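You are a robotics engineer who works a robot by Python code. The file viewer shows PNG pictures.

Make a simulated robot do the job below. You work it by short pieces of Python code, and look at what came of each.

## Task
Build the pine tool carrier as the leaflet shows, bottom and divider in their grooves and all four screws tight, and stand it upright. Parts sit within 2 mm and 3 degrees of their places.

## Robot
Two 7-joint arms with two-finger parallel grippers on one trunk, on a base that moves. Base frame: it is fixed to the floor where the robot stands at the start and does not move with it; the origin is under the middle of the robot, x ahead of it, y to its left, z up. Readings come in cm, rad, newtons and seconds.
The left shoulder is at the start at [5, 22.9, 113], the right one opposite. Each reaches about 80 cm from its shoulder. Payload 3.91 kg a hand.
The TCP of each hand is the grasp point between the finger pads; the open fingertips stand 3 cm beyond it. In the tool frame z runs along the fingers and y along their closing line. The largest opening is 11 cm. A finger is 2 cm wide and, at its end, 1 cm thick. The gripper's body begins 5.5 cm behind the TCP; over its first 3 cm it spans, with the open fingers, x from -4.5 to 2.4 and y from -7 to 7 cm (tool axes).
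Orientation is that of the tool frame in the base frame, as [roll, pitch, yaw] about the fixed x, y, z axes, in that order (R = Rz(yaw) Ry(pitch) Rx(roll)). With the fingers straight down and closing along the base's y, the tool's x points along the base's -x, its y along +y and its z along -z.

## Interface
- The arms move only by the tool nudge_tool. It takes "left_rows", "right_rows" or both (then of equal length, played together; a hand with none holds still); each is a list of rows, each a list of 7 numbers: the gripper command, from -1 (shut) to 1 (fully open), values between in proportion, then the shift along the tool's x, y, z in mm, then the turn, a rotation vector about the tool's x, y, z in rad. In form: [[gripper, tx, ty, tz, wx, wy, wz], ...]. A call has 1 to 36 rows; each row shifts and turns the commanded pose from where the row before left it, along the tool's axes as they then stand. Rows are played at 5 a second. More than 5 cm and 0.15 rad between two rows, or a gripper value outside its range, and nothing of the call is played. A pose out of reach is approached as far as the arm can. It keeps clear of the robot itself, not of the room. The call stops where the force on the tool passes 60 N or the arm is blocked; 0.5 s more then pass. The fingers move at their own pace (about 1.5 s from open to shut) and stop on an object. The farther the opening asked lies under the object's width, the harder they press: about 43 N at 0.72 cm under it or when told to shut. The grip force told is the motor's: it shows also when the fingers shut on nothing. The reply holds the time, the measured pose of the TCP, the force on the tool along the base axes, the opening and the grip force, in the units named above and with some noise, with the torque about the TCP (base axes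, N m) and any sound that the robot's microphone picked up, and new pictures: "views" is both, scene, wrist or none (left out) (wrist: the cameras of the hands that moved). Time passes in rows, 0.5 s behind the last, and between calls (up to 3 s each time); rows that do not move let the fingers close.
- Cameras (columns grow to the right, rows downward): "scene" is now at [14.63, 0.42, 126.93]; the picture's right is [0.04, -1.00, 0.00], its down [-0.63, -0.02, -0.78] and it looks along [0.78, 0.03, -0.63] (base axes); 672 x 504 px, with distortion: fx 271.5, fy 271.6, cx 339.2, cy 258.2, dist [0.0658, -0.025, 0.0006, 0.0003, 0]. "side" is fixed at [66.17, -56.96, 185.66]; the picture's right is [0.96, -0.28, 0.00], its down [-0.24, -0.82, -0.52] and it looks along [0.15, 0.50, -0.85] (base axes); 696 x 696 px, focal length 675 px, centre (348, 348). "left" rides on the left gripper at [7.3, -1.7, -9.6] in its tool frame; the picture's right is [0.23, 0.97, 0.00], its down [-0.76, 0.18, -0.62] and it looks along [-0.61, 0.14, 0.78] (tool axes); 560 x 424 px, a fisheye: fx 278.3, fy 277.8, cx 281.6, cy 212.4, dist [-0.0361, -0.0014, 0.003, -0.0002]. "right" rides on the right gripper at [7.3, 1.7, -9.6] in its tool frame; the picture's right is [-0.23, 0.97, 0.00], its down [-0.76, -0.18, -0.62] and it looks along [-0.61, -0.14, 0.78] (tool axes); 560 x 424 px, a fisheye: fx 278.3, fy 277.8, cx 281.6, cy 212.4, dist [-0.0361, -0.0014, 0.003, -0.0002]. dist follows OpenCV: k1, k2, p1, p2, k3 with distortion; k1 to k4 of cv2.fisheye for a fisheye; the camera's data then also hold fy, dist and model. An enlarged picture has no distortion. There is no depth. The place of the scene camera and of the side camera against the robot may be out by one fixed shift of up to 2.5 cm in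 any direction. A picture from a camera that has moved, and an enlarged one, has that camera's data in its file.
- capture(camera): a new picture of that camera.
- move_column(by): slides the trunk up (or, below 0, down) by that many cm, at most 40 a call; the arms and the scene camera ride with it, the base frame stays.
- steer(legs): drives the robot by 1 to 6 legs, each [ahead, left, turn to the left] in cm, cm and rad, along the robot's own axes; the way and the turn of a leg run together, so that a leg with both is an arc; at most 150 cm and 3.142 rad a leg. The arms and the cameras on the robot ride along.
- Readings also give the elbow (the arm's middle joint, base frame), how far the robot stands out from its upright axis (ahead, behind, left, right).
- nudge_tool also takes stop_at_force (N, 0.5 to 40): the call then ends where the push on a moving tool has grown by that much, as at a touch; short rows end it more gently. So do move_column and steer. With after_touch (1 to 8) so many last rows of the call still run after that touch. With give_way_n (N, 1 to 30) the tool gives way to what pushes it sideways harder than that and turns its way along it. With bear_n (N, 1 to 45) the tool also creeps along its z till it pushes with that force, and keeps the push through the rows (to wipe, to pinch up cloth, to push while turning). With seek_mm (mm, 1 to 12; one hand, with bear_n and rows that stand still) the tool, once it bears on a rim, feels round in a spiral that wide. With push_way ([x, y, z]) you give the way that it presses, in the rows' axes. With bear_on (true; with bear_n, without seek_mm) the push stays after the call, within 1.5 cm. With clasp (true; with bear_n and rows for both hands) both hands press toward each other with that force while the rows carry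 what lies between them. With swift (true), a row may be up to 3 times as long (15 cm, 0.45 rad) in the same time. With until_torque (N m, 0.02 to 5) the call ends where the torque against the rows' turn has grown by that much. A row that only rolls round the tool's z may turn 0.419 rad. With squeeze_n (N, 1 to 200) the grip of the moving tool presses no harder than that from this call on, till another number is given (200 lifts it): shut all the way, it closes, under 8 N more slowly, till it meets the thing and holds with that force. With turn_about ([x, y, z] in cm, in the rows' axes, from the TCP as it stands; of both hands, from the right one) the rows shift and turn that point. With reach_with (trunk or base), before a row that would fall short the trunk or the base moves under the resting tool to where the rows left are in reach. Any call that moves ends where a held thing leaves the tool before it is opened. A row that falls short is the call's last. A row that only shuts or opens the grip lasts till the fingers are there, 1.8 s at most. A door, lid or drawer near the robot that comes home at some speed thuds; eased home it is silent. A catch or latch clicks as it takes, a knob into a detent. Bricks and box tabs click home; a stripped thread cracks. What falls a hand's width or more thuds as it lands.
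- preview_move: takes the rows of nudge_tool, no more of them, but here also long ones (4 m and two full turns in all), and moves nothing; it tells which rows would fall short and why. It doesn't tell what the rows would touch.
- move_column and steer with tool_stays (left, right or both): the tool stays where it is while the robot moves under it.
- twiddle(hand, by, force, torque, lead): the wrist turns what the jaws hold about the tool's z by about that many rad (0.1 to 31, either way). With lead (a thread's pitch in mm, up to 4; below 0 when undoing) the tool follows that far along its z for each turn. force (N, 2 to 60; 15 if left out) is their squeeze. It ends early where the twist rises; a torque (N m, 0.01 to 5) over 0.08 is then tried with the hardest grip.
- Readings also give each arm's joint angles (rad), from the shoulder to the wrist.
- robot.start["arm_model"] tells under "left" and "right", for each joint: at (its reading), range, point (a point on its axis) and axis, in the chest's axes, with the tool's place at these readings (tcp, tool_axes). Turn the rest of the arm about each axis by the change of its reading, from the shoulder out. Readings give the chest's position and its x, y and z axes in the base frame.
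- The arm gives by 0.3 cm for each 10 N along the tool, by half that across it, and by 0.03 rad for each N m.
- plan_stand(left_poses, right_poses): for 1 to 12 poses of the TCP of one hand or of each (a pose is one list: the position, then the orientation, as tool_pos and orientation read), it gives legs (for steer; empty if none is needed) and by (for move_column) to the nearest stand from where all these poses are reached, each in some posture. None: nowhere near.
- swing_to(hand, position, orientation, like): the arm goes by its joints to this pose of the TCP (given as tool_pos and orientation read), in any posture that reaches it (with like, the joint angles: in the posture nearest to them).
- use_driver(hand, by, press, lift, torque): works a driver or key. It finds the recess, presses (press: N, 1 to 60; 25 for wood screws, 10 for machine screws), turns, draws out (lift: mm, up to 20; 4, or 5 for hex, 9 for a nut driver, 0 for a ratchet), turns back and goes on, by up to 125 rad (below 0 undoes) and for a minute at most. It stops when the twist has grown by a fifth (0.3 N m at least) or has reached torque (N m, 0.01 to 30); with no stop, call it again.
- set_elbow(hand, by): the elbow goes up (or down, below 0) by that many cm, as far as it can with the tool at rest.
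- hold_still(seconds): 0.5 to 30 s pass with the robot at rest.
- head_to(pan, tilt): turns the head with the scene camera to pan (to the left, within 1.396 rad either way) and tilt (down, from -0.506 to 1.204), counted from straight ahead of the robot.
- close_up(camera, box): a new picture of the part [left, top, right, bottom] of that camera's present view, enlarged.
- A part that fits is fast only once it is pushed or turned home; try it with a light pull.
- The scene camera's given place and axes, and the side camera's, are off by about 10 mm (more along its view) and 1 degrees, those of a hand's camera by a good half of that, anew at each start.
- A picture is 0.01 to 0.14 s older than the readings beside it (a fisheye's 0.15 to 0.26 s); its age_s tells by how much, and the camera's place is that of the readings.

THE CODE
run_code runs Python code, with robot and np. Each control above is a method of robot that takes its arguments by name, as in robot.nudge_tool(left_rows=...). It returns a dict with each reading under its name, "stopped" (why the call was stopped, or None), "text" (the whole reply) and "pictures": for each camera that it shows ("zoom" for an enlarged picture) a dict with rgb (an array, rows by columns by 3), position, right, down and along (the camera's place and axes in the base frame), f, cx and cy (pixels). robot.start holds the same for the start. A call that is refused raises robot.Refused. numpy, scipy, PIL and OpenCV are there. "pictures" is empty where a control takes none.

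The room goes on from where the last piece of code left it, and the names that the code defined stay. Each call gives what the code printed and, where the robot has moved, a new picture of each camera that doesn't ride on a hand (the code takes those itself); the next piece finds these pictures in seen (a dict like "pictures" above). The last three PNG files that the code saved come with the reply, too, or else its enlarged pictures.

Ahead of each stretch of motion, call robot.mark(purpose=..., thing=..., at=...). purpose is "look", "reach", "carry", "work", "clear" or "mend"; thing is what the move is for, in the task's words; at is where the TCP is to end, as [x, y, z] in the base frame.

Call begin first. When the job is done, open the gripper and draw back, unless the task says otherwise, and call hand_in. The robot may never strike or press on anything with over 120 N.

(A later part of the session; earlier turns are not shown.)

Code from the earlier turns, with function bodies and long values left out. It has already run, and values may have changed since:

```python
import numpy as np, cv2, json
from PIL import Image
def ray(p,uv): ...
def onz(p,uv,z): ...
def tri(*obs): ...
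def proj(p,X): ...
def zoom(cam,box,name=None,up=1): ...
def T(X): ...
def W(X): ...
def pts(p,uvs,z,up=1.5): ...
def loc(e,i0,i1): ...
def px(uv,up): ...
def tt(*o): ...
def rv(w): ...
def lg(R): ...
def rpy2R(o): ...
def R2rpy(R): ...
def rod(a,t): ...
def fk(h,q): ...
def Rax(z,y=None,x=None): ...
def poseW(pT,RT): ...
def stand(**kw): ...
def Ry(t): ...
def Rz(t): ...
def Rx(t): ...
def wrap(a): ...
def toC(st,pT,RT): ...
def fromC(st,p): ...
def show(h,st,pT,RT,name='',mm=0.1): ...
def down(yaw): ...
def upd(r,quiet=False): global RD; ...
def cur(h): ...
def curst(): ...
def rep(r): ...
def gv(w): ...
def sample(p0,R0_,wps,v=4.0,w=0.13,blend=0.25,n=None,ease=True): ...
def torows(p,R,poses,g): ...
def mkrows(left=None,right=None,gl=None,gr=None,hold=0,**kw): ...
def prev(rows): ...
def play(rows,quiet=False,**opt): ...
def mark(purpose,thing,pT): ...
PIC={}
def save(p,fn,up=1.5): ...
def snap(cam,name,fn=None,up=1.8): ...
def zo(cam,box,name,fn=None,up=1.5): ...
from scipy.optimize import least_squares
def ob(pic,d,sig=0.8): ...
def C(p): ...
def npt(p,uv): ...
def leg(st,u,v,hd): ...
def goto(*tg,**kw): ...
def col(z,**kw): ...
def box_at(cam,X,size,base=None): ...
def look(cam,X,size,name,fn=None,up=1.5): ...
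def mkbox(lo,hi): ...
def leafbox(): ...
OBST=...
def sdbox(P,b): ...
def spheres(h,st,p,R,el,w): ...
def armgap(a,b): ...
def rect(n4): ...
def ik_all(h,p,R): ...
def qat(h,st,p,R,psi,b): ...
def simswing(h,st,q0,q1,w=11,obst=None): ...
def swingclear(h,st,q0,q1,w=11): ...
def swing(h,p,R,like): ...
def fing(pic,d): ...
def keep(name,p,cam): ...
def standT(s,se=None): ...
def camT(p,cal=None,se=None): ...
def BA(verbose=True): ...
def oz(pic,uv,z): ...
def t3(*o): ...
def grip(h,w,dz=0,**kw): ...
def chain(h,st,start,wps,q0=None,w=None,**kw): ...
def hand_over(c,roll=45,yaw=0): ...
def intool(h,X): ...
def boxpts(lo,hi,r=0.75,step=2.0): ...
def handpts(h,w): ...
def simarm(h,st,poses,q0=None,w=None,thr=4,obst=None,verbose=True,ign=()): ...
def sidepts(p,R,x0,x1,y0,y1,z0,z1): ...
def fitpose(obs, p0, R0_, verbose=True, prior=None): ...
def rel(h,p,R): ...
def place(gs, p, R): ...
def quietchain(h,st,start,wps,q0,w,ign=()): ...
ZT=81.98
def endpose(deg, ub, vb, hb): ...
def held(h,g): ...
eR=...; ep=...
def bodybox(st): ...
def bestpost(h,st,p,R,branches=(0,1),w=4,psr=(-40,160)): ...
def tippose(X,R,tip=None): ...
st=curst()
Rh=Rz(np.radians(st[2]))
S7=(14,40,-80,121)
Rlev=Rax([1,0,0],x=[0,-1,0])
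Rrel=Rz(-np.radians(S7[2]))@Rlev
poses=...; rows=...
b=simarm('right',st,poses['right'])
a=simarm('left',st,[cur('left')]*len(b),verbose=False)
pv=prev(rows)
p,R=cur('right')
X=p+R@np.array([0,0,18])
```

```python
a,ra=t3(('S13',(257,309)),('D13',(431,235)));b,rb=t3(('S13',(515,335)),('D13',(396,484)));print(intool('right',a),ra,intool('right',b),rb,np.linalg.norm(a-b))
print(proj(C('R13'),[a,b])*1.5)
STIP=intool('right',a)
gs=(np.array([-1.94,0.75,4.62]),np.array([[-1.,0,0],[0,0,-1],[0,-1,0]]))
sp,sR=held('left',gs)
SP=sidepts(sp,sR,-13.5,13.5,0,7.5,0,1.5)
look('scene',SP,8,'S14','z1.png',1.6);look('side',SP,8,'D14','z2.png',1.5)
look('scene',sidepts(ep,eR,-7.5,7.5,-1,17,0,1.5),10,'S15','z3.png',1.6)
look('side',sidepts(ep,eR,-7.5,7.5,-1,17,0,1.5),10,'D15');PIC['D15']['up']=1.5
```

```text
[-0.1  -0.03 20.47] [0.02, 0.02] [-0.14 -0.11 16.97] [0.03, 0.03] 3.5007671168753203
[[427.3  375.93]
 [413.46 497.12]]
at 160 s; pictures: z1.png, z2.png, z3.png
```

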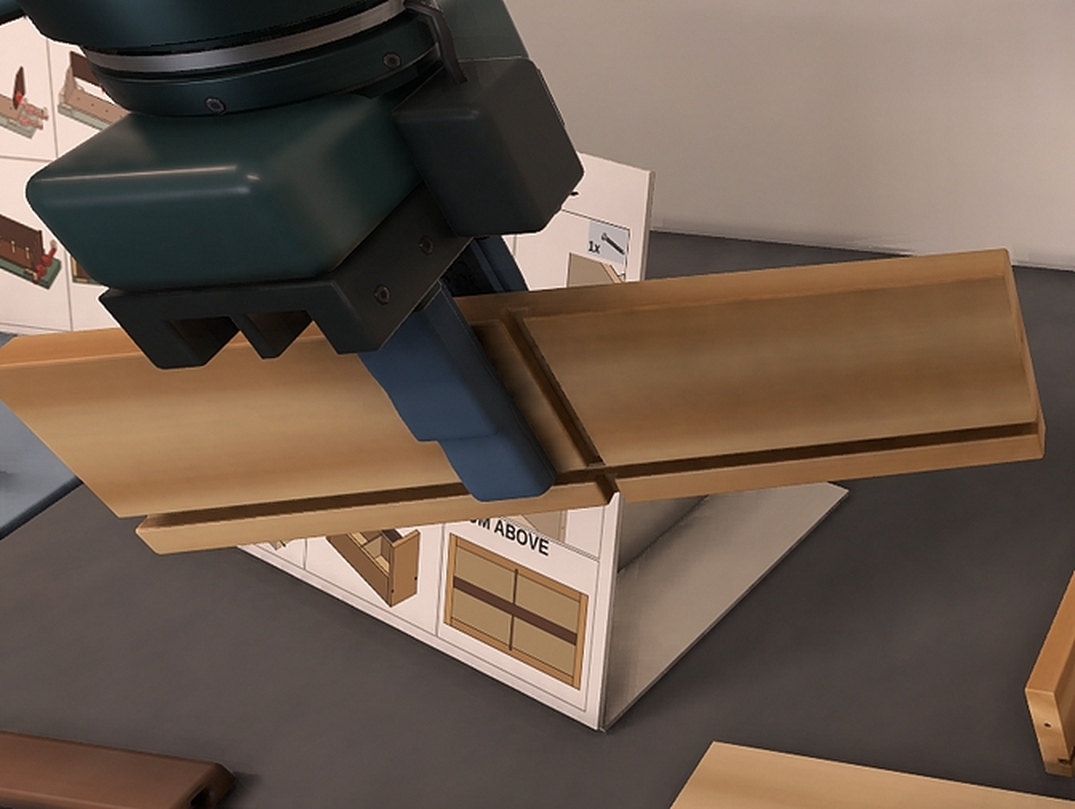

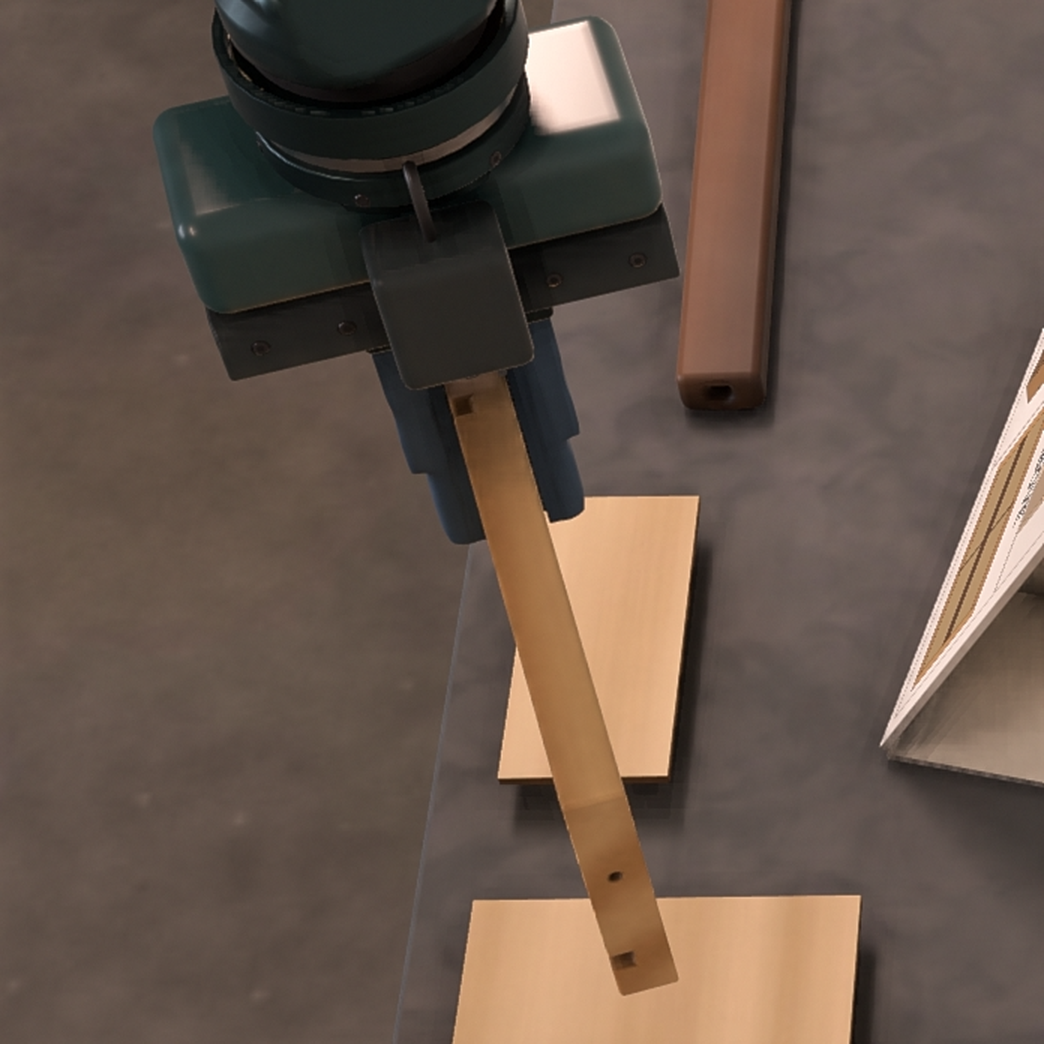

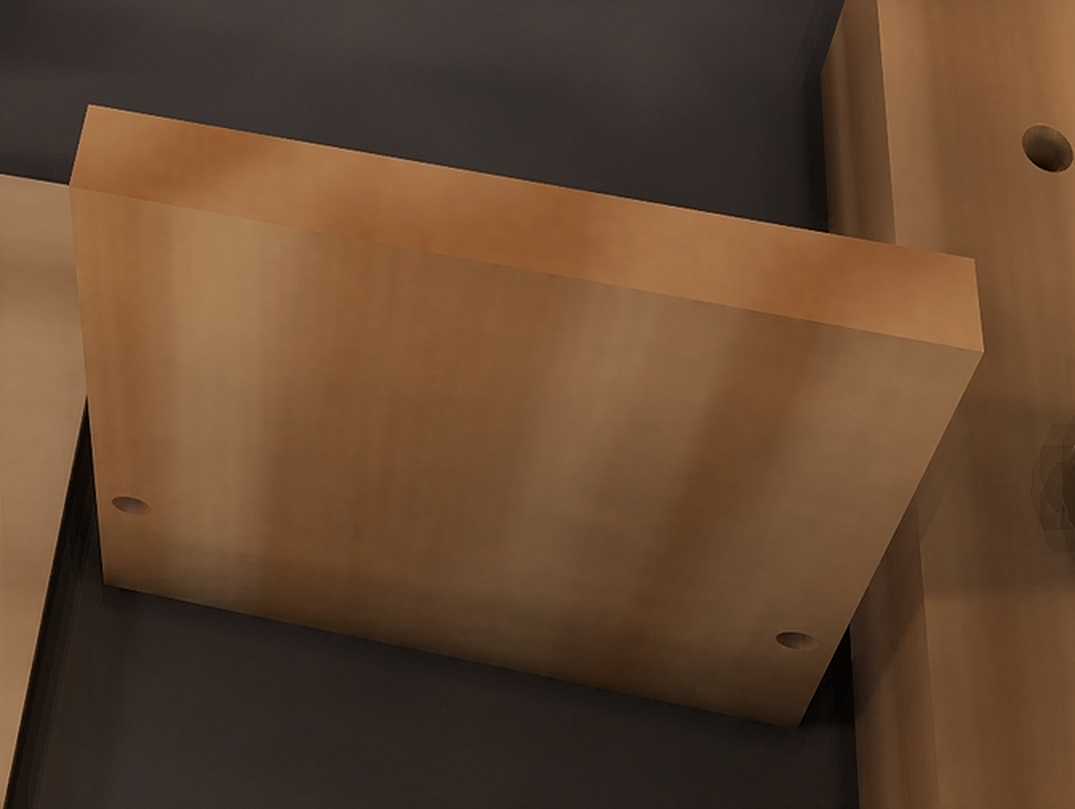

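```python
from scipy.ndimage import map_coordinates,gaussian_filter
def boxedges(lo,hi):
    E=[]
    for ax in range(3):
        o=[i for i in range(3) if i!=ax]
        for s0 in(0,1):
            for s1 in(0,1):
                A=np.array(lo,float);A[o[0]]=[lo,hi][s0][o[0]];A[o[1]]=[lo,hi][s1][o[1]];B=A.copy();B[ax]=hi[ax]
                n0=np.zeros(3);n0[o[0]]=2*s0-1;n1=np.zeros(3);n1[o[1]]=2*s1-1;E.append((A,B,n0,n1))
    return E
def rayhit(O,X,bx):
    o=(O-bx[0])@bx[1];d=(X-O)@bx[1]
    with np.errstate(divide='ignore',invalid='ignore'):
        t1=(-bx[2]-o)/d;t2=(bx[2]-o)/d
    tn=np.minimum(t1,t2).max(1);tf=np.maximum(t1,t2).min(1);return (tn<tf)&(tn<0.999)&(tf>0)
def obox(p,R,lo,hi,pad=0): lo=np.array(lo,float);hi=np.array(hi,float);return (p+R@((lo+hi)/2),R,(hi-lo)/2+pad)
def handboxes(pic):
    B=[]
    for h in 'LR':
        p,R=pic[h];w=pic['w'+h]
        B+=[obox(p,R,[-1.2,w/2-.05,-5.5],[1.2,w/2+1.6,3.15]),obox(p,R,[-1.2,-w/2-1.6,-5.5],[1.2,-w/2+.05,3.15]),obox(p,R,[-2.7,-6.3,-11.5],[2.7,6.3,-5.3]),obox(p,R,[-4.8,-1.8,-11.5],[-2.4,1.8,-6])]
        if pic['cam'][0].upper()!=h: B+=[obox(p,R,[-4.5,-4.5,-24],[4.5,4.5,-11]),obox(p,R,[3,-3.5,-13],[10.3,3.5,-8.5])]
    return B
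def edgeobs(pn,E,p,R,search,occ=(),sil=False,gmin=4.0):
    pic=PIC[pn];c=C(pn);out=[]
    if '_g' not in pic: pic['_g']=[gaussian_filter(pic['rgb'][...,k].astype(float),0.8) for k in range(3)]
    H,Wd=pic['rgb'].shape[:2];occs=list(occ)+handboxes(pic)
    for A,B,n0,n1 in E:
        L=np.linalg.norm(B-A);a,b=p+R@A,p+R@B;vv=c['position']-(a+b)/2;vv/=np.linalg.norm(vv);f0,f1=(R@n0)@vv,(R@n1)@vv
        if max(f0,f1)<0.03 or abs(min(f0,f1))<0.06 or (sil and min(f0,f1)>0): continue
        ua,ub=proj(c,[a,b]);n=int(np.clip(np.linalg.norm(ub-ua)/10,3,50));m=min(0.2,0.2*L)/L
        t=np.linspace(m,1-m,n)[:,None];M=A+(B-A)*t;X=p+M@R.T
        if (((X-c['position'])@c['along'])<1).any(): continue
        uv=proj(c,X);tg=proj(c,X+0.01*(b-a)/L)-uv;tg/=np.linalg.norm(tg,axis=1)[:,None];nr=np.stack([-tg[:,1],tg[:,0]],1)
        sc=c['f']/np.linalg.norm(X-c['position'],axis=1).mean();S=max(search*sc,3)
        ok=(uv[:,0]>S+3)&(uv[:,0]<Wd-S-4)&(uv[:,1]>S+3)&(uv[:,1]<H-S-4)
        for bx in occs: ok&=~rayhit(c['position'],X,bx)
        s=np.arange(-S,S+.01,0.25)
        for i in np.where(ok)[0]:
            g=np.zeros(len(s))
            for k in range(3):
                pr=np.mean([map_coordinates(pic['_g'][k],[uv[i,1]+s*nr[i,1]+j*tg[i,1],uv[i,0]+s*nr[i,0]+j*tg[i,0]],order=1) for j in(-2,-1,0,1,2)],0)
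                g+=(np.gradient(gaussian_filter(pr,2))*4)**2
            g=np.sqrt(g);j=g.argmax()
            if g[j]>gmin and 1<j<len(s)-2:
                q=uv[i]+s[j]*nr[i];o,d=ray(c,q);d2=ray(c,q+tg[i])[1];nn=np.cross(d,d2);nn/=np.linalg.norm(nn);out.append((M[i],o,nn,1.0 if min(f0,f1)<0 else 0.5,pn,q))
    return out
def refine(pics,E,p,R,searches=(0.4,0.2,0.1),prior=(1,1,1,.1,.1,.1),occ=(),sil=False,verbose=True,gmin=4.0):
    p0,R0_=p.copy(),R.copy();x=np.zeros(6)
    for s_ in searches:
        ob_=[o for pn in pics for o in edgeobs(pn,E,p,R,s_,occ,sil,gmin)]
        M=np.array([o[0] for o in ob_]);O=np.array([o[1] for o in ob_]);N=np.array([o[2] for o in ob_]);wt=np.array([o[3] for o in ob_])
        def res(x): return np.concatenate([((p0+x[:3]+M@(rv(x[3:])@R0_).T-O)*N).sum(1)*wt/(s_/5),x/np.array(prior)])
        sol=least_squares(res,x,loss='cauchy',f_scale=1.0);x=sol.x;p,R=p0+x[:3],rv(x[3:])@R0_
    e=res(x)[:-6]*(s_/5)/wt
    if verbose: print('edge fit n',{pn:sum(o[4]==pn for o in ob_) for pn in pics},'med|e| mm %.2f'%(10*np.median(np.abs(e))),'shift',x[:3],'rot',np.degrees(x[3:]))
    return p,R
def overlay(pn,objs,fn,up=1.5):
    pic=PIC[pn];c=C(pn);im=cv2.resize(pic['rgb'],None,fx=up,fy=up,interpolation=cv2.INTER_CUBIC);cols=[(0,255,0),(0,255,255),(255,0,255)]
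    for k,(E,p,R) in enumerate(objs):
        for A,B,n0,n1 in E:
            a,b=p+R@A,p+R@B;vv=c['position']-(a+b)/2
            if max((R@n0)@vv,(R@n1)@vv)<0: continue
            X=a+(b-a)*np.linspace(0,1,max(int(np.linalg.norm(b-a)*3),4))[:,None]
            for q in (proj(c,X)+.5)*up-.5:
                if np.abs(q).max()<5000: cv2.circle(im,(int(q[0]*8),int(q[1]*8)),8,cols[k%3],-1,cv2.LINE_AA,3)
    Image.fromarray(im).save(fn);pic['up']=up
EE=boxedges([-7.5,0,0],[7.5,17.5,1.5]);ES=boxedges([-13.5,0,0],[13.5,7.5,1.5])
def pr_(p,R): print(p,np.round(R,4).tolist())
sp,sR=refine(['S14','D14'],ES,sp,sR);gs=rel('left',sp,sR);pr_(*gs)
ep,eR=refine(['S15','D15'],EE,np.array([53.5,3.44,ZT]),np.array([[0,0,1.],[1,0,0],[0,1,0]]),occ=[OBST['block'],OBST['red']]);pr_(ep,eR)
overlay('S14',[(ES,sp,sR)],'z1.png',1.6);overlay('S15',[(EE,ep,eR)],'z2.png',1.6);overlay('D15',[(EE,ep,eR)],'z3.png',1.5)
```

```text
edge fit n {'S14': 143, 'D14': 6} med|e| mm 0.11 shift [ 0.13  0.05 -0.06] rot [-0.07 -1.06  0.21]
[-1.94  0.89  4.68] [[-1.0, 0.007, -0.0037], [0.0036, -0.0172, -0.9998], [-0.0071, -0.9998, 0.0171]]
edge fit n {'S15': 191, 'D15': 174} med|e| mm 0.07 shift [-0.13  0.22  0.08] rot [ 0.03 -0.09 -0.14]
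[53.37  3.66 82.06] [[0.0024, -0.0016, 1.0], [1.0, -0.0005, -0.0024], [0.0005, 1.0, 0.0016]]
at 160 s; pictures: z1.png, z2.png, z3.png
```

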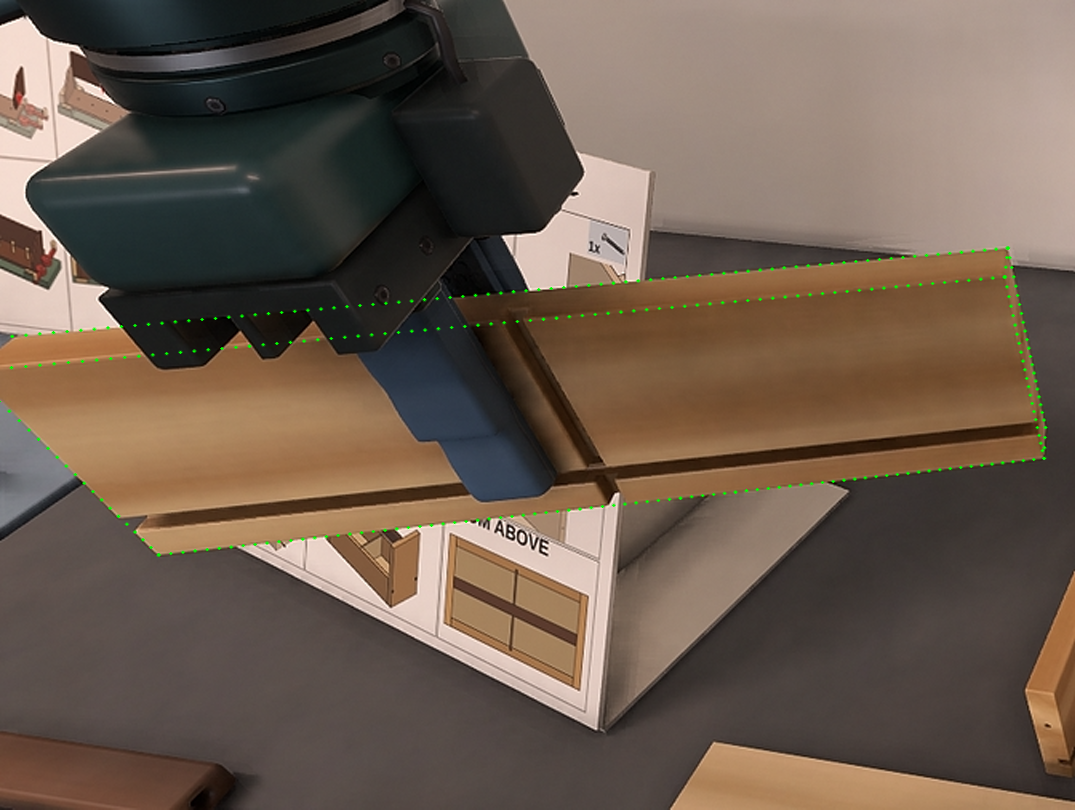

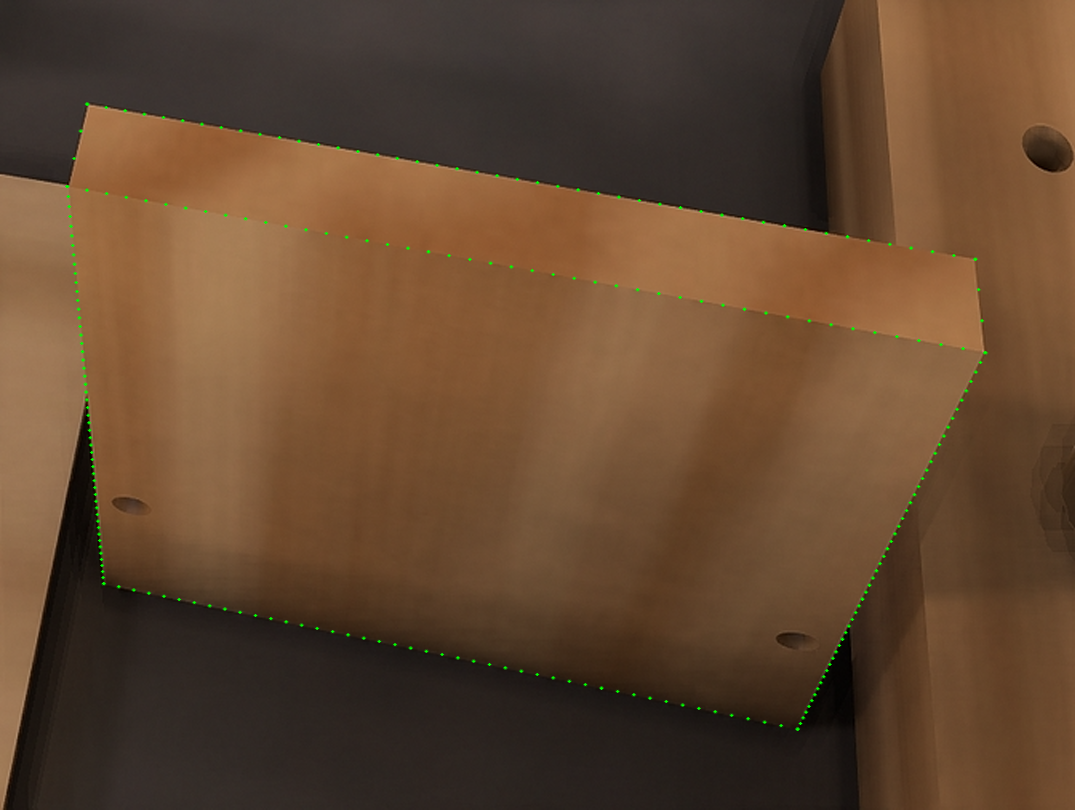

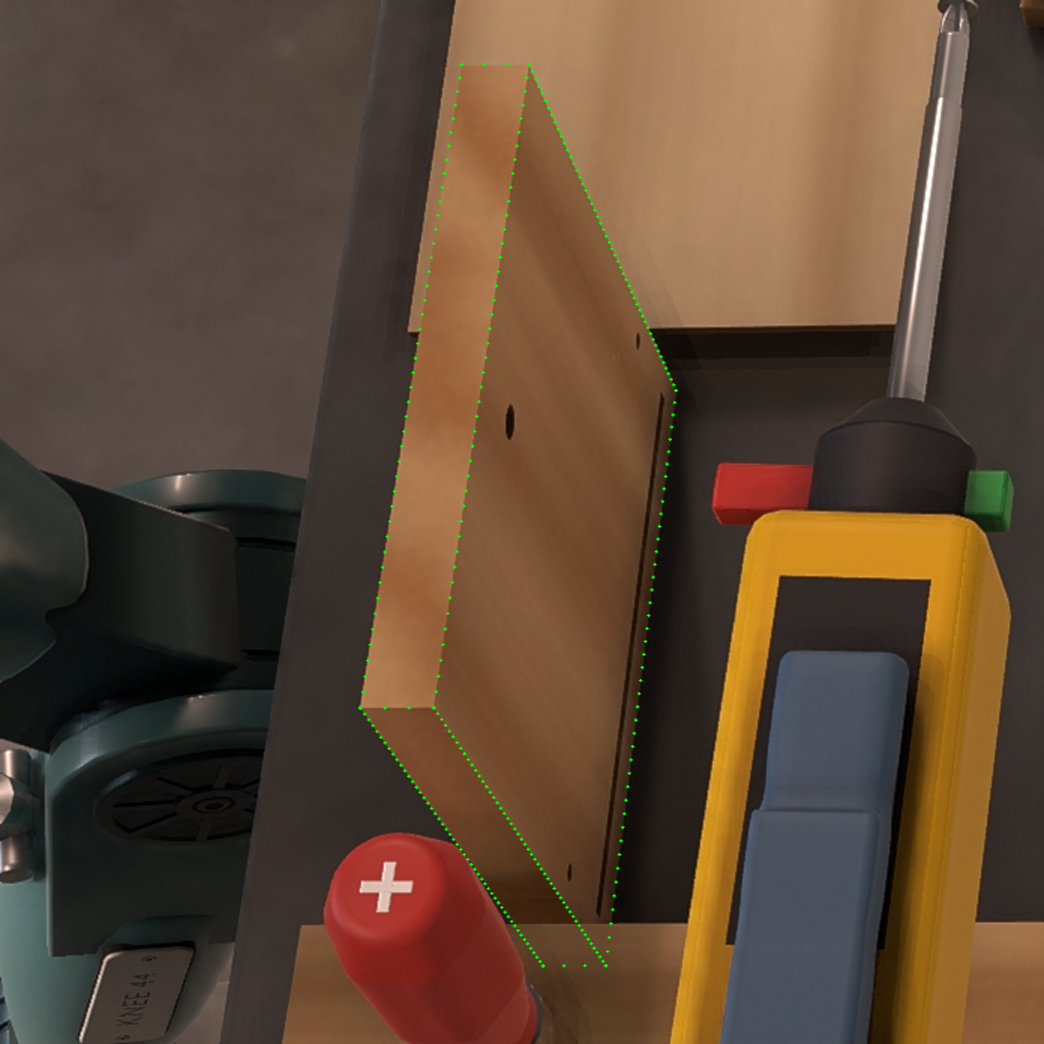

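```python
gs=(np.array([-1.94,0.75,4.68]),rv([0,0.007,0])@np.array([[-1.,0,0],[0,0,-1],[0,-1,0]]));pr_(*gs)
mark('carry','second side panel and first screw',[70.5,-3.1,86.6])
r=goto((14,16,-15),(14,40,-80))
r=upd(robot.head_to(pan=0.75,tilt=0.8),quiet=True)
```

```text
[-1.94  0.75  4.68] [[-1.0, -0.007, 0.0], [0.0, 0.0, -1.0], [0.007, -1.0, 0.0]]
t 164.7 stopped: None | stand [ 14.3  39.5 -79.9 121. ]
 L p[ 46.56   6.55 113.38] z[0.001, 0.001, -1.0] x[0.938, 0.347, 0.001] w1.48 g43.3 F[-0.15  0.16 -1.5 ] M[ 0.04 -0.03 -0.04]
    q[ 1.67  1.07 -1.29  2.05  1.79 -1.87 -0.38] el[ 67.  28. 123.]
 R p[  1.9   -5.34 112.86] z[1.0, 0.004, -0.004] x[0.004, -1.0, 0.006] w4.17 g42.1 F[ 0.12  0.66 -3.8 ] M[-0.    0.05  0.04]
    q[ 1.36  1.38 -1.6   1.93  0.06  0.85 -0.28] el[-35.  18. 119.]
at 166 s; pictures: scene, side
```

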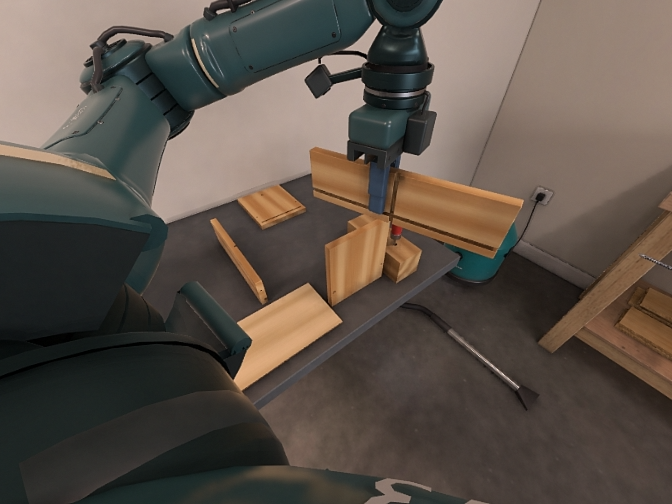

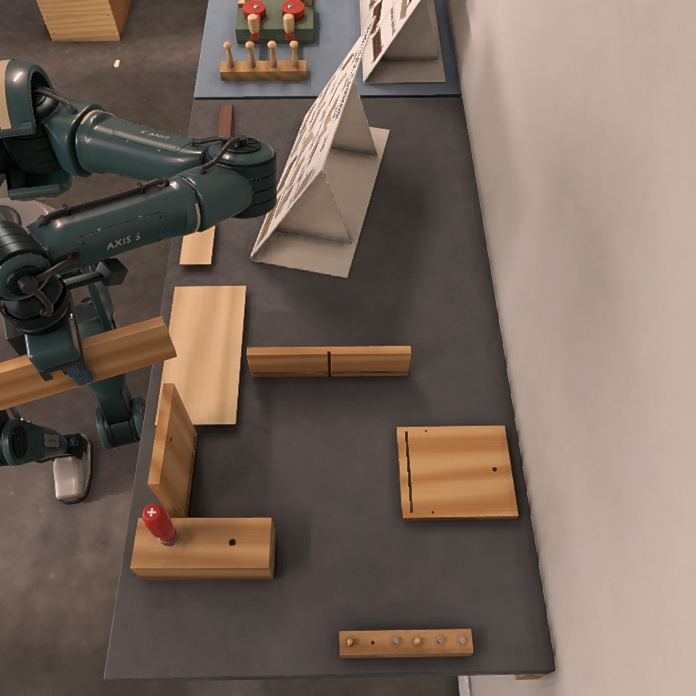

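```python
eyaw=np.arctan2(eR[1,2],eR[0,2]);eR=Rz(eyaw)@np.array([[0,0,1.],[1,0,0],[0,1,0]]);ep[2]=82.03;ZT=82.0
def side1pose(gap=0,h=0,dx=0): return ep+eR@np.array([-7.5+dx,h,15+gap]),eR@np.array([[0,0,1.],[0,1,0],[-1,0,0]])
pS,RS=place(gs,*side1pose());print(pS)
hole1=ep+eR@np.array([-6.75,4.6,0]);Rlev=Rax(eR[:,2],x=-eR[:,0])
wL=[([68,1,111],RS),(pS+[3,0.8,14],RS),(pS+[2,0.3,3],RS),(*place(gs,*side1pose(1.0,0.4)),1.5)]
wR=[tippose(hole1+[-14,0,8],Rlev,STIP),(*tippose(hole1+[-3,0,0],Rlev,STIP),2.5)]
rows,poses=mkrows(left=wL,right=wR,v=3.5)
a=simarm('left',curst(),poses['left'],thr=3);b=simarm('right',curst(),poses['right'],thr=3);print(armgap(a,b))
pv=prev(rows)
if 'every row' in pv['text']:
    mark('carry','second side panel',pS)
    r=play(rows)
```

```text
[70.32 -3.13 86.7 ]
left n 18 end q [ 1.24  0.96 -1.52  0.98  1.55 -1.28 -1.74] el [ 65.  25. 115.] psi 84 min margin 0.14 maxstep 0.17 {('end1', 'held'): (0.9, 17), ('block', 'held'): (1.2, 17), ('block', 'finger'): (1.8, 17), ('table', 'held'): (0.5, 17), ('table', 'finger'): (2.2, 17), ('red', 'held'): (2.9, 17)}
right n 18 end q [ 0.89  0.38 -1.7   1.27  0.44  0.59 -1.07] el [-13.   6. 102.] psi 93 min margin 0.58 maxstep 0.09 {('block', 'held'): (1.5, 17)}
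(5.7, 'held', 'held')
preview: every row is in reach
t 170.0 stopped: None | stand [ 14.3  39.5 -79.9 121.3]
 L p[71.41 -3.15 87.16] z[-0.009, -0.008, -1.0] x[1.0, 0.001, -0.009] w1.48 g43.3 F[-0.73 -0.   -1.3 ] M[-0.   -0.02  0.  ]
    q[ 1.19  0.96 -1.42  0.98  1.49 -1.3  -1.73] el[ 65.  26. 114.]
 R p[29.82 -3.01 86.67] z[1.0, -0.006, 0.002] x[-0.006, -1.0, 0.002] w4.17 g42.6 F[-0.67  0.53 -2.6 ] M[-0.    0.05  0.01]
    q[ 0.8   0.39 -1.55  1.27  0.2   0.56 -0.93] el[-13.   8. 100.]
  > left joints allow a turn about the tool's z of: [1.222, -4.712]
  > right joints allow a turn about the tool's z of: [4.363, -2.793]
at 170 s; pictures: scene, side
```

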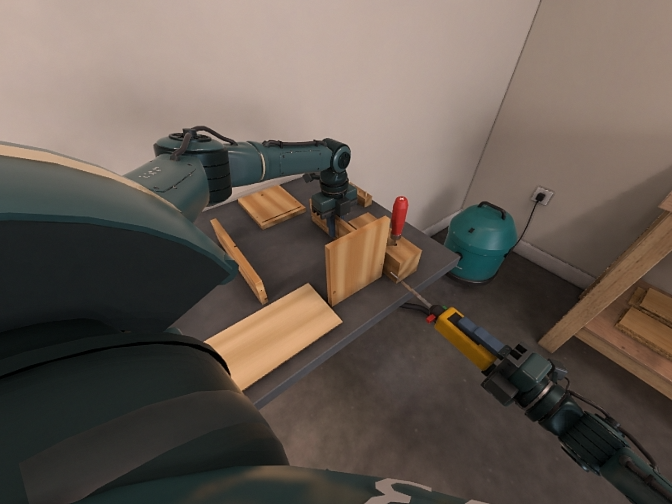

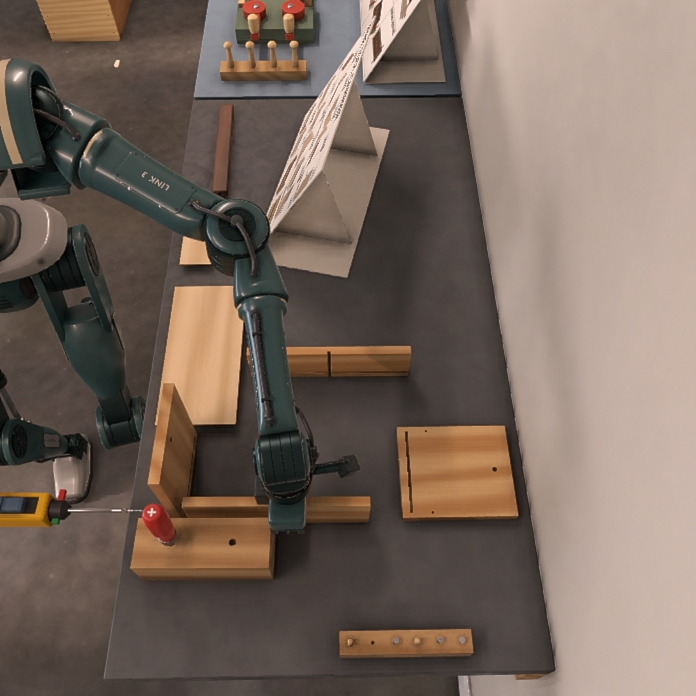

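```python
sp,sR=held('left',gs)
SP=np.vstack([sidepts(sp,sR,-13.5,13.5,0,7.5,0,1.5),sidepts(ep,eR,-7.5,7.5,0,17.5,0,1.5)])
look('scene',SP,5,'S16');look('side',SP,5,'D16')
J=ep+eR@np.array([-6.75,6,1.5]);look('side',J+[2,0,2],16,'D16b')
ep2,eR2=refine(['S16','D16','D16b'],EE,ep,eR,occ=[OBST['block'],OBST['red'],obox(sp,sR,[-13.5,0,0],[13.5,7.5,1.5])])
sp2,sR2=refine(['S16','D16','D16b'],ES,sp,sR,occ=[OBST['block'],OBST['red'],obox(ep,eR,[-7.5,0,0],[7.5,17.5,1.5])])
pr_(ep2,eR2);pr_(eR2.T@(sp2-ep2),eR2.T@sR2);print('pilot in end frame',eR2.T@(sp2+sR2@np.array([13.5,4.6,.75])-ep2))
for n,f,u in(('S16','z1.png',1.6),('D16','z2.png',1.5),('D16b','z3.png',1.5)): overlay(n,[(EE,ep2,eR2),(ES,sp2,sR2)],f,u)
```

```text
edge fit n {'S16': 144, 'D16': 118, 'D16b': 105} med|e| mm 0.11 shift [-0.03  0.11 -0.08] rot [ 0.12 -0.11 -0.08]
edge fit n {'S16': 31, 'D16': 60, 'D16b': 45} med|e| mm 0.14 shift [-0.18  0.17 -0.07] rot [-0.14  0.31  0.16]
[53.34  3.77 81.95] [[0.0038, -0.0019, 1.0], [1.0, -0.0021, -0.0039], [0.0021, 1.0, 0.0019]]
[-7.48  0.46 15.94] [[-0.008, 0.0121, 0.9999], [0.0093, 0.9999, -0.0121], [-0.9999, 0.0092, -0.0082]]
pilot in end frame [-6.79  5.18  2.47]
at 170 s; pictures: z1.png, z2.png, z3.png
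```

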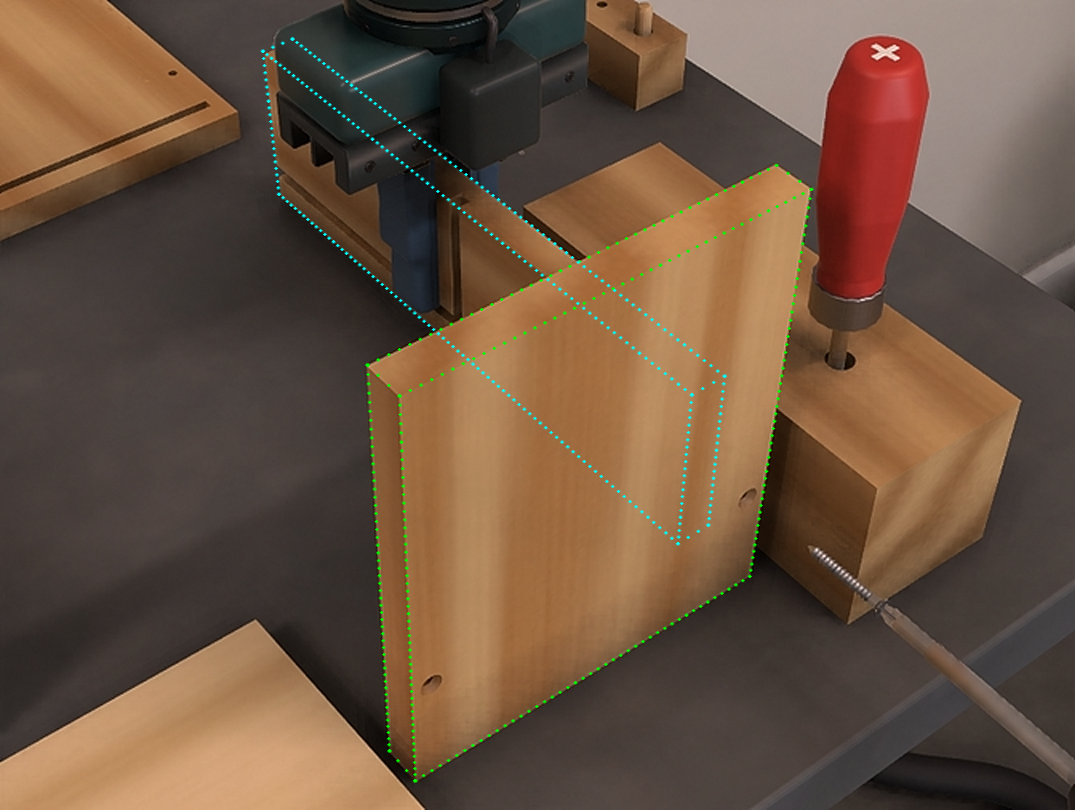

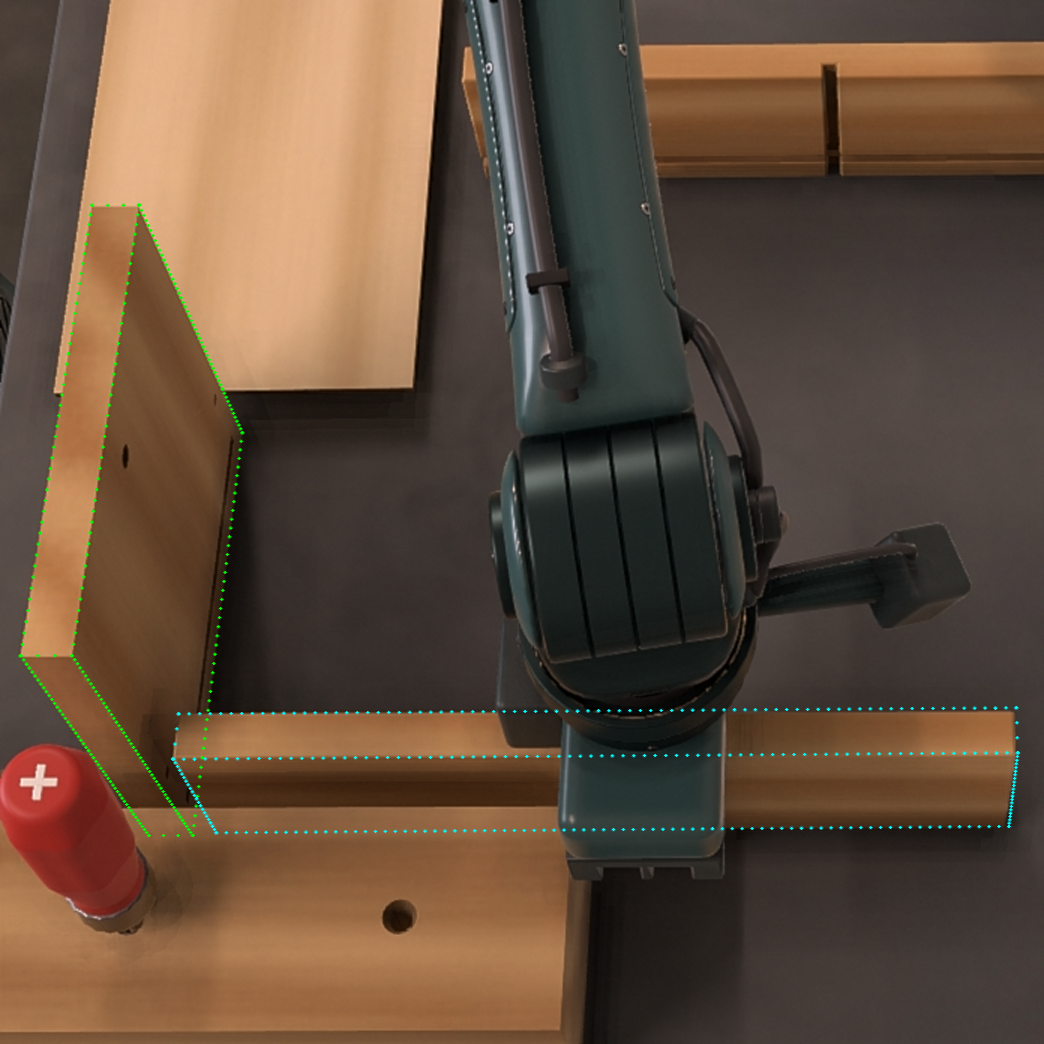

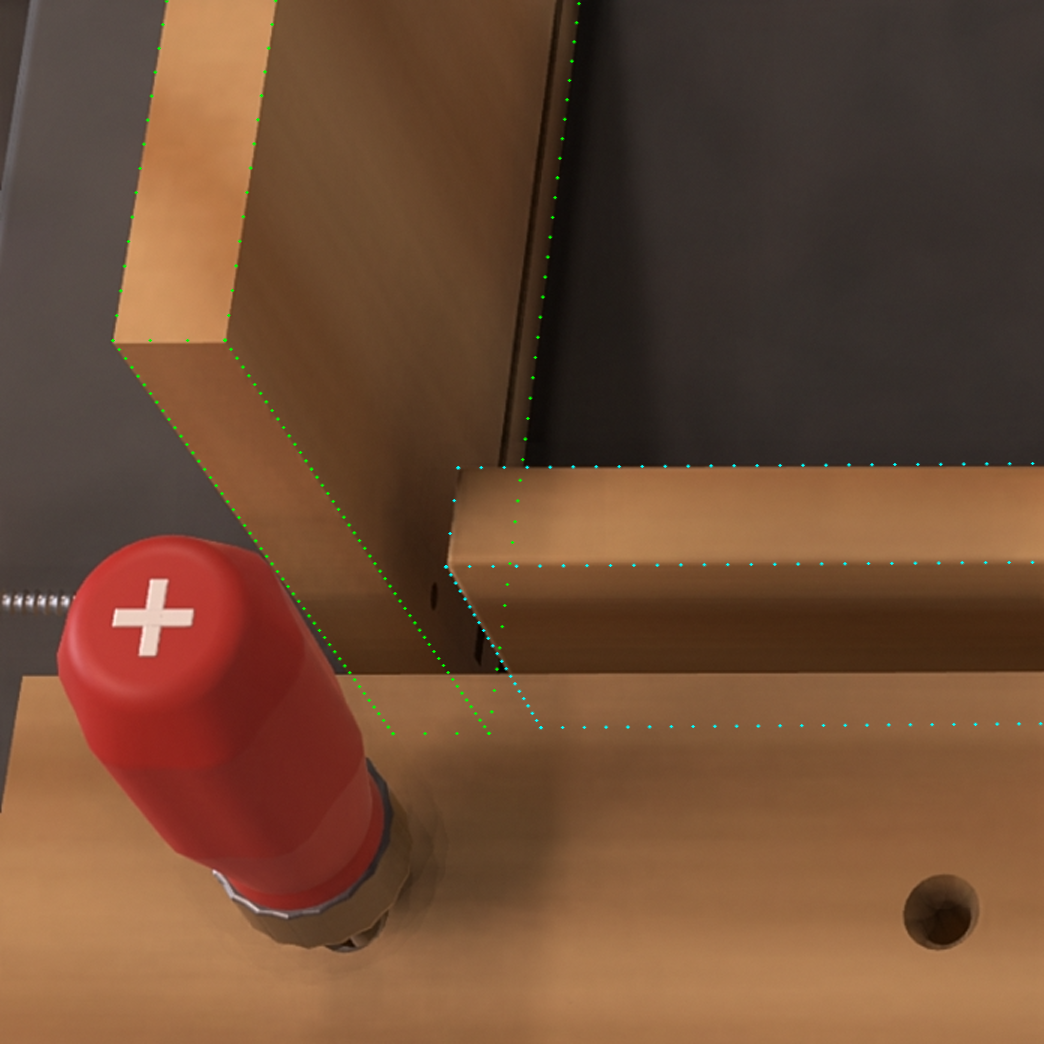

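```python
def upright(R,ax=2): return Rz(np.arctan2(R[1,ax],R[0,ax]))@np.array([[0,0,1.],[1,0,0],[0,1,0]])
ep,eR=ep2.copy(),eR2.copy()
gs=rel('left',sp2,sR2);pr_(*gs)
tg=place(gs,*side1pose(0.2,0.1))
rows,poses=mkrows(left=[tg],v=0.3,w=0.01,hold=1)
mark('carry','second side panel',tg[0])
r=play(rows);print(cur('left')[0]-tg[0],np.degrees(lg(cur('left')[1]@tg[1].T)))
```

```text
[-2.12  0.58  4.75] [[-1.0, -0.0016, -0.0029], [0.0029, -0.0024, -1.0], [0.0016, -1.0, 0.0024]]
t 171.3 stopped: None | stand [ 14.3  39.5 -79.9 121.3]
 L p[70.56 -3.01 86.77] z[0.005, 0.009, -1.0] x[1.0, -0.007, 0.005] w1.48 g42.9 F[ 0.73  0.   -0.4 ] M[ 0.   -0.05  0.  ]
    q[ 1.19  0.95 -1.43  1.    1.47 -1.31 -1.71] el[ 65.  25. 114.]
 R p[29.78 -3.02 86.67] z[1.0, -0.006, 0.002] x[-0.006, -1.0, 0.002] w4.17 g42.9 F[ 0.37  0.52 -2.9 ] M[0.02 0.07 0.  ]
    q[ 0.8   0.39 -1.55  1.27  0.2   0.56 -0.93] el[-13.   8. 100.]
  > left joints allow a turn about the tool's z of: [1.222, -4.712]
[-0.08  0.23 -0.05] [ 0.23 -0.27  0.  ]
at 171 s; pictures: scene, side
```

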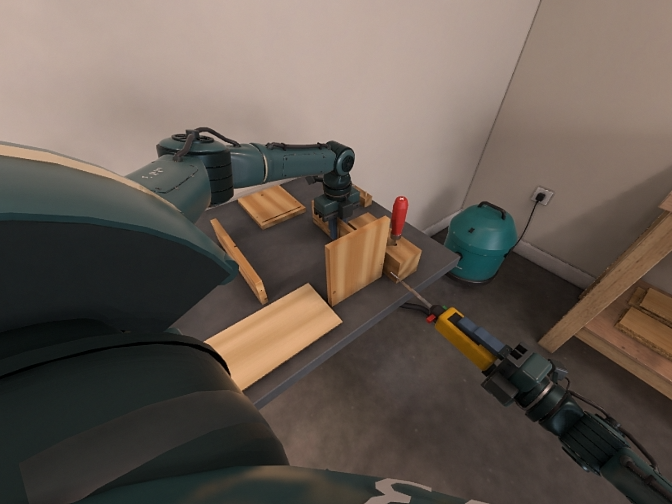

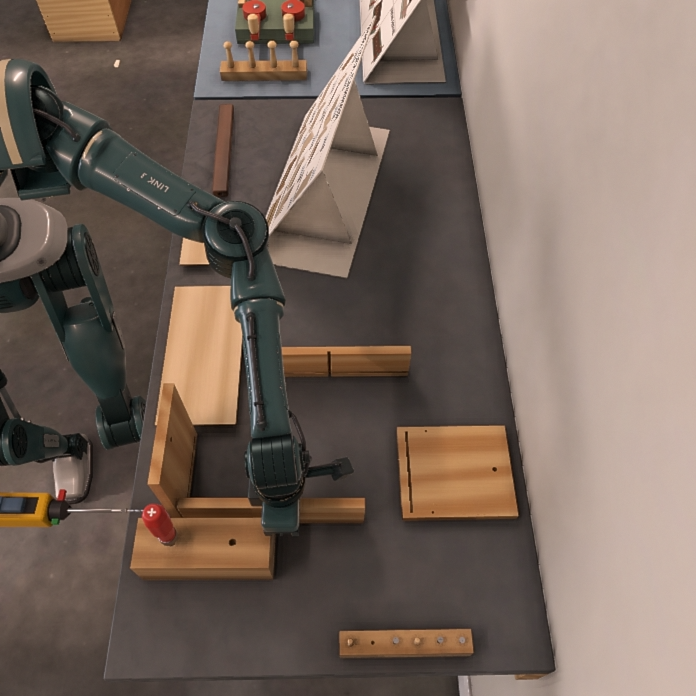

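```python
ES=boxedges([-13.46,0.02,0.02],[13.46,7.48,1.48])
def meas1(tag,show=True):
    global ep,eR
    sp,sR=held('left',gs)
    SP=np.vstack([sidepts(sp,sR,-13.5,13.5,0,7.5,0,1.5),sidepts(ep,eR,-7.5,7.5,0,17.5,0,1.5)])
    look('scene',SP,5,'S'+tag);look('side',SP,5,'D'+tag)
    J=ep+eR@np.array([-6.75,6,1.5]);look('side',J+[2,0,2],16,'D'+tag+'b');ps=['S'+tag,'D'+tag,'D'+tag+'b']
    ep,eR=refine(ps,EE,ep,eR,occ=[OBST['block'],OBST['red'],obox(sp,sR,[-13.5,0,0],[13.5,7.5,1.5])],searches=(0.25,0.12,0.08))
    sp,sR=refine(ps,ES,sp,sR,occ=[OBST['block'],OBST['red'],obox(ep,eR,[-7.5,0,0],[7.5,17.5,1.5])],searches=(0.25,0.12,0.08),prior=(.3,.3,.3,.01,.01,.01))
    pr_(ep,eR);pr_(eR.T@(sp-ep),eR.T@sR);print('pilot in end frame',eR.T@(sp+sR@np.array([13.46,4.6,.75])-ep))
    if show:
        overlay(ps[0],[(EE,ep,eR),(ES,sp,sR)],'z1.png',1.6);save(PIC[ps[2]],'z3.png',1.5)
    return sp,sR
sp2,sR2=meas1('17')
look('right',ep+eR@np.array([-6.75,4.6,0]),6,'R17','z2.png',1.5)
```

```text
edge fit n {'S17': 145, 'D17': 121, 'D17b': 104} med|e| mm 0.10 shift [0. 0. 0.] rot [ 0.04 -0.01 -0.  ]
edge fit n {'S17': 24, 'D17': 59, 'D17b': 45} med|e| mm 0.02 shift [ 0.01 -0.17  0.  ] rot [ 0.21  0.44 -0.11]
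[53.34  3.78 81.96] [[0.0039, -0.0021, 1.0], [1.0, -0.0029, -0.0039], [0.0029, 1.0, 0.002]]
[-7.43  0.04 15.16] [[0.0019, -0.0069, 1.0], [0.003, 1.0, 0.0069], [-1.0, 0.003, 0.0019]]
pilot in end frame [-6.68  4.68  1.71]
at 171 s; pictures: z1.png, z3.png, z2.png
```

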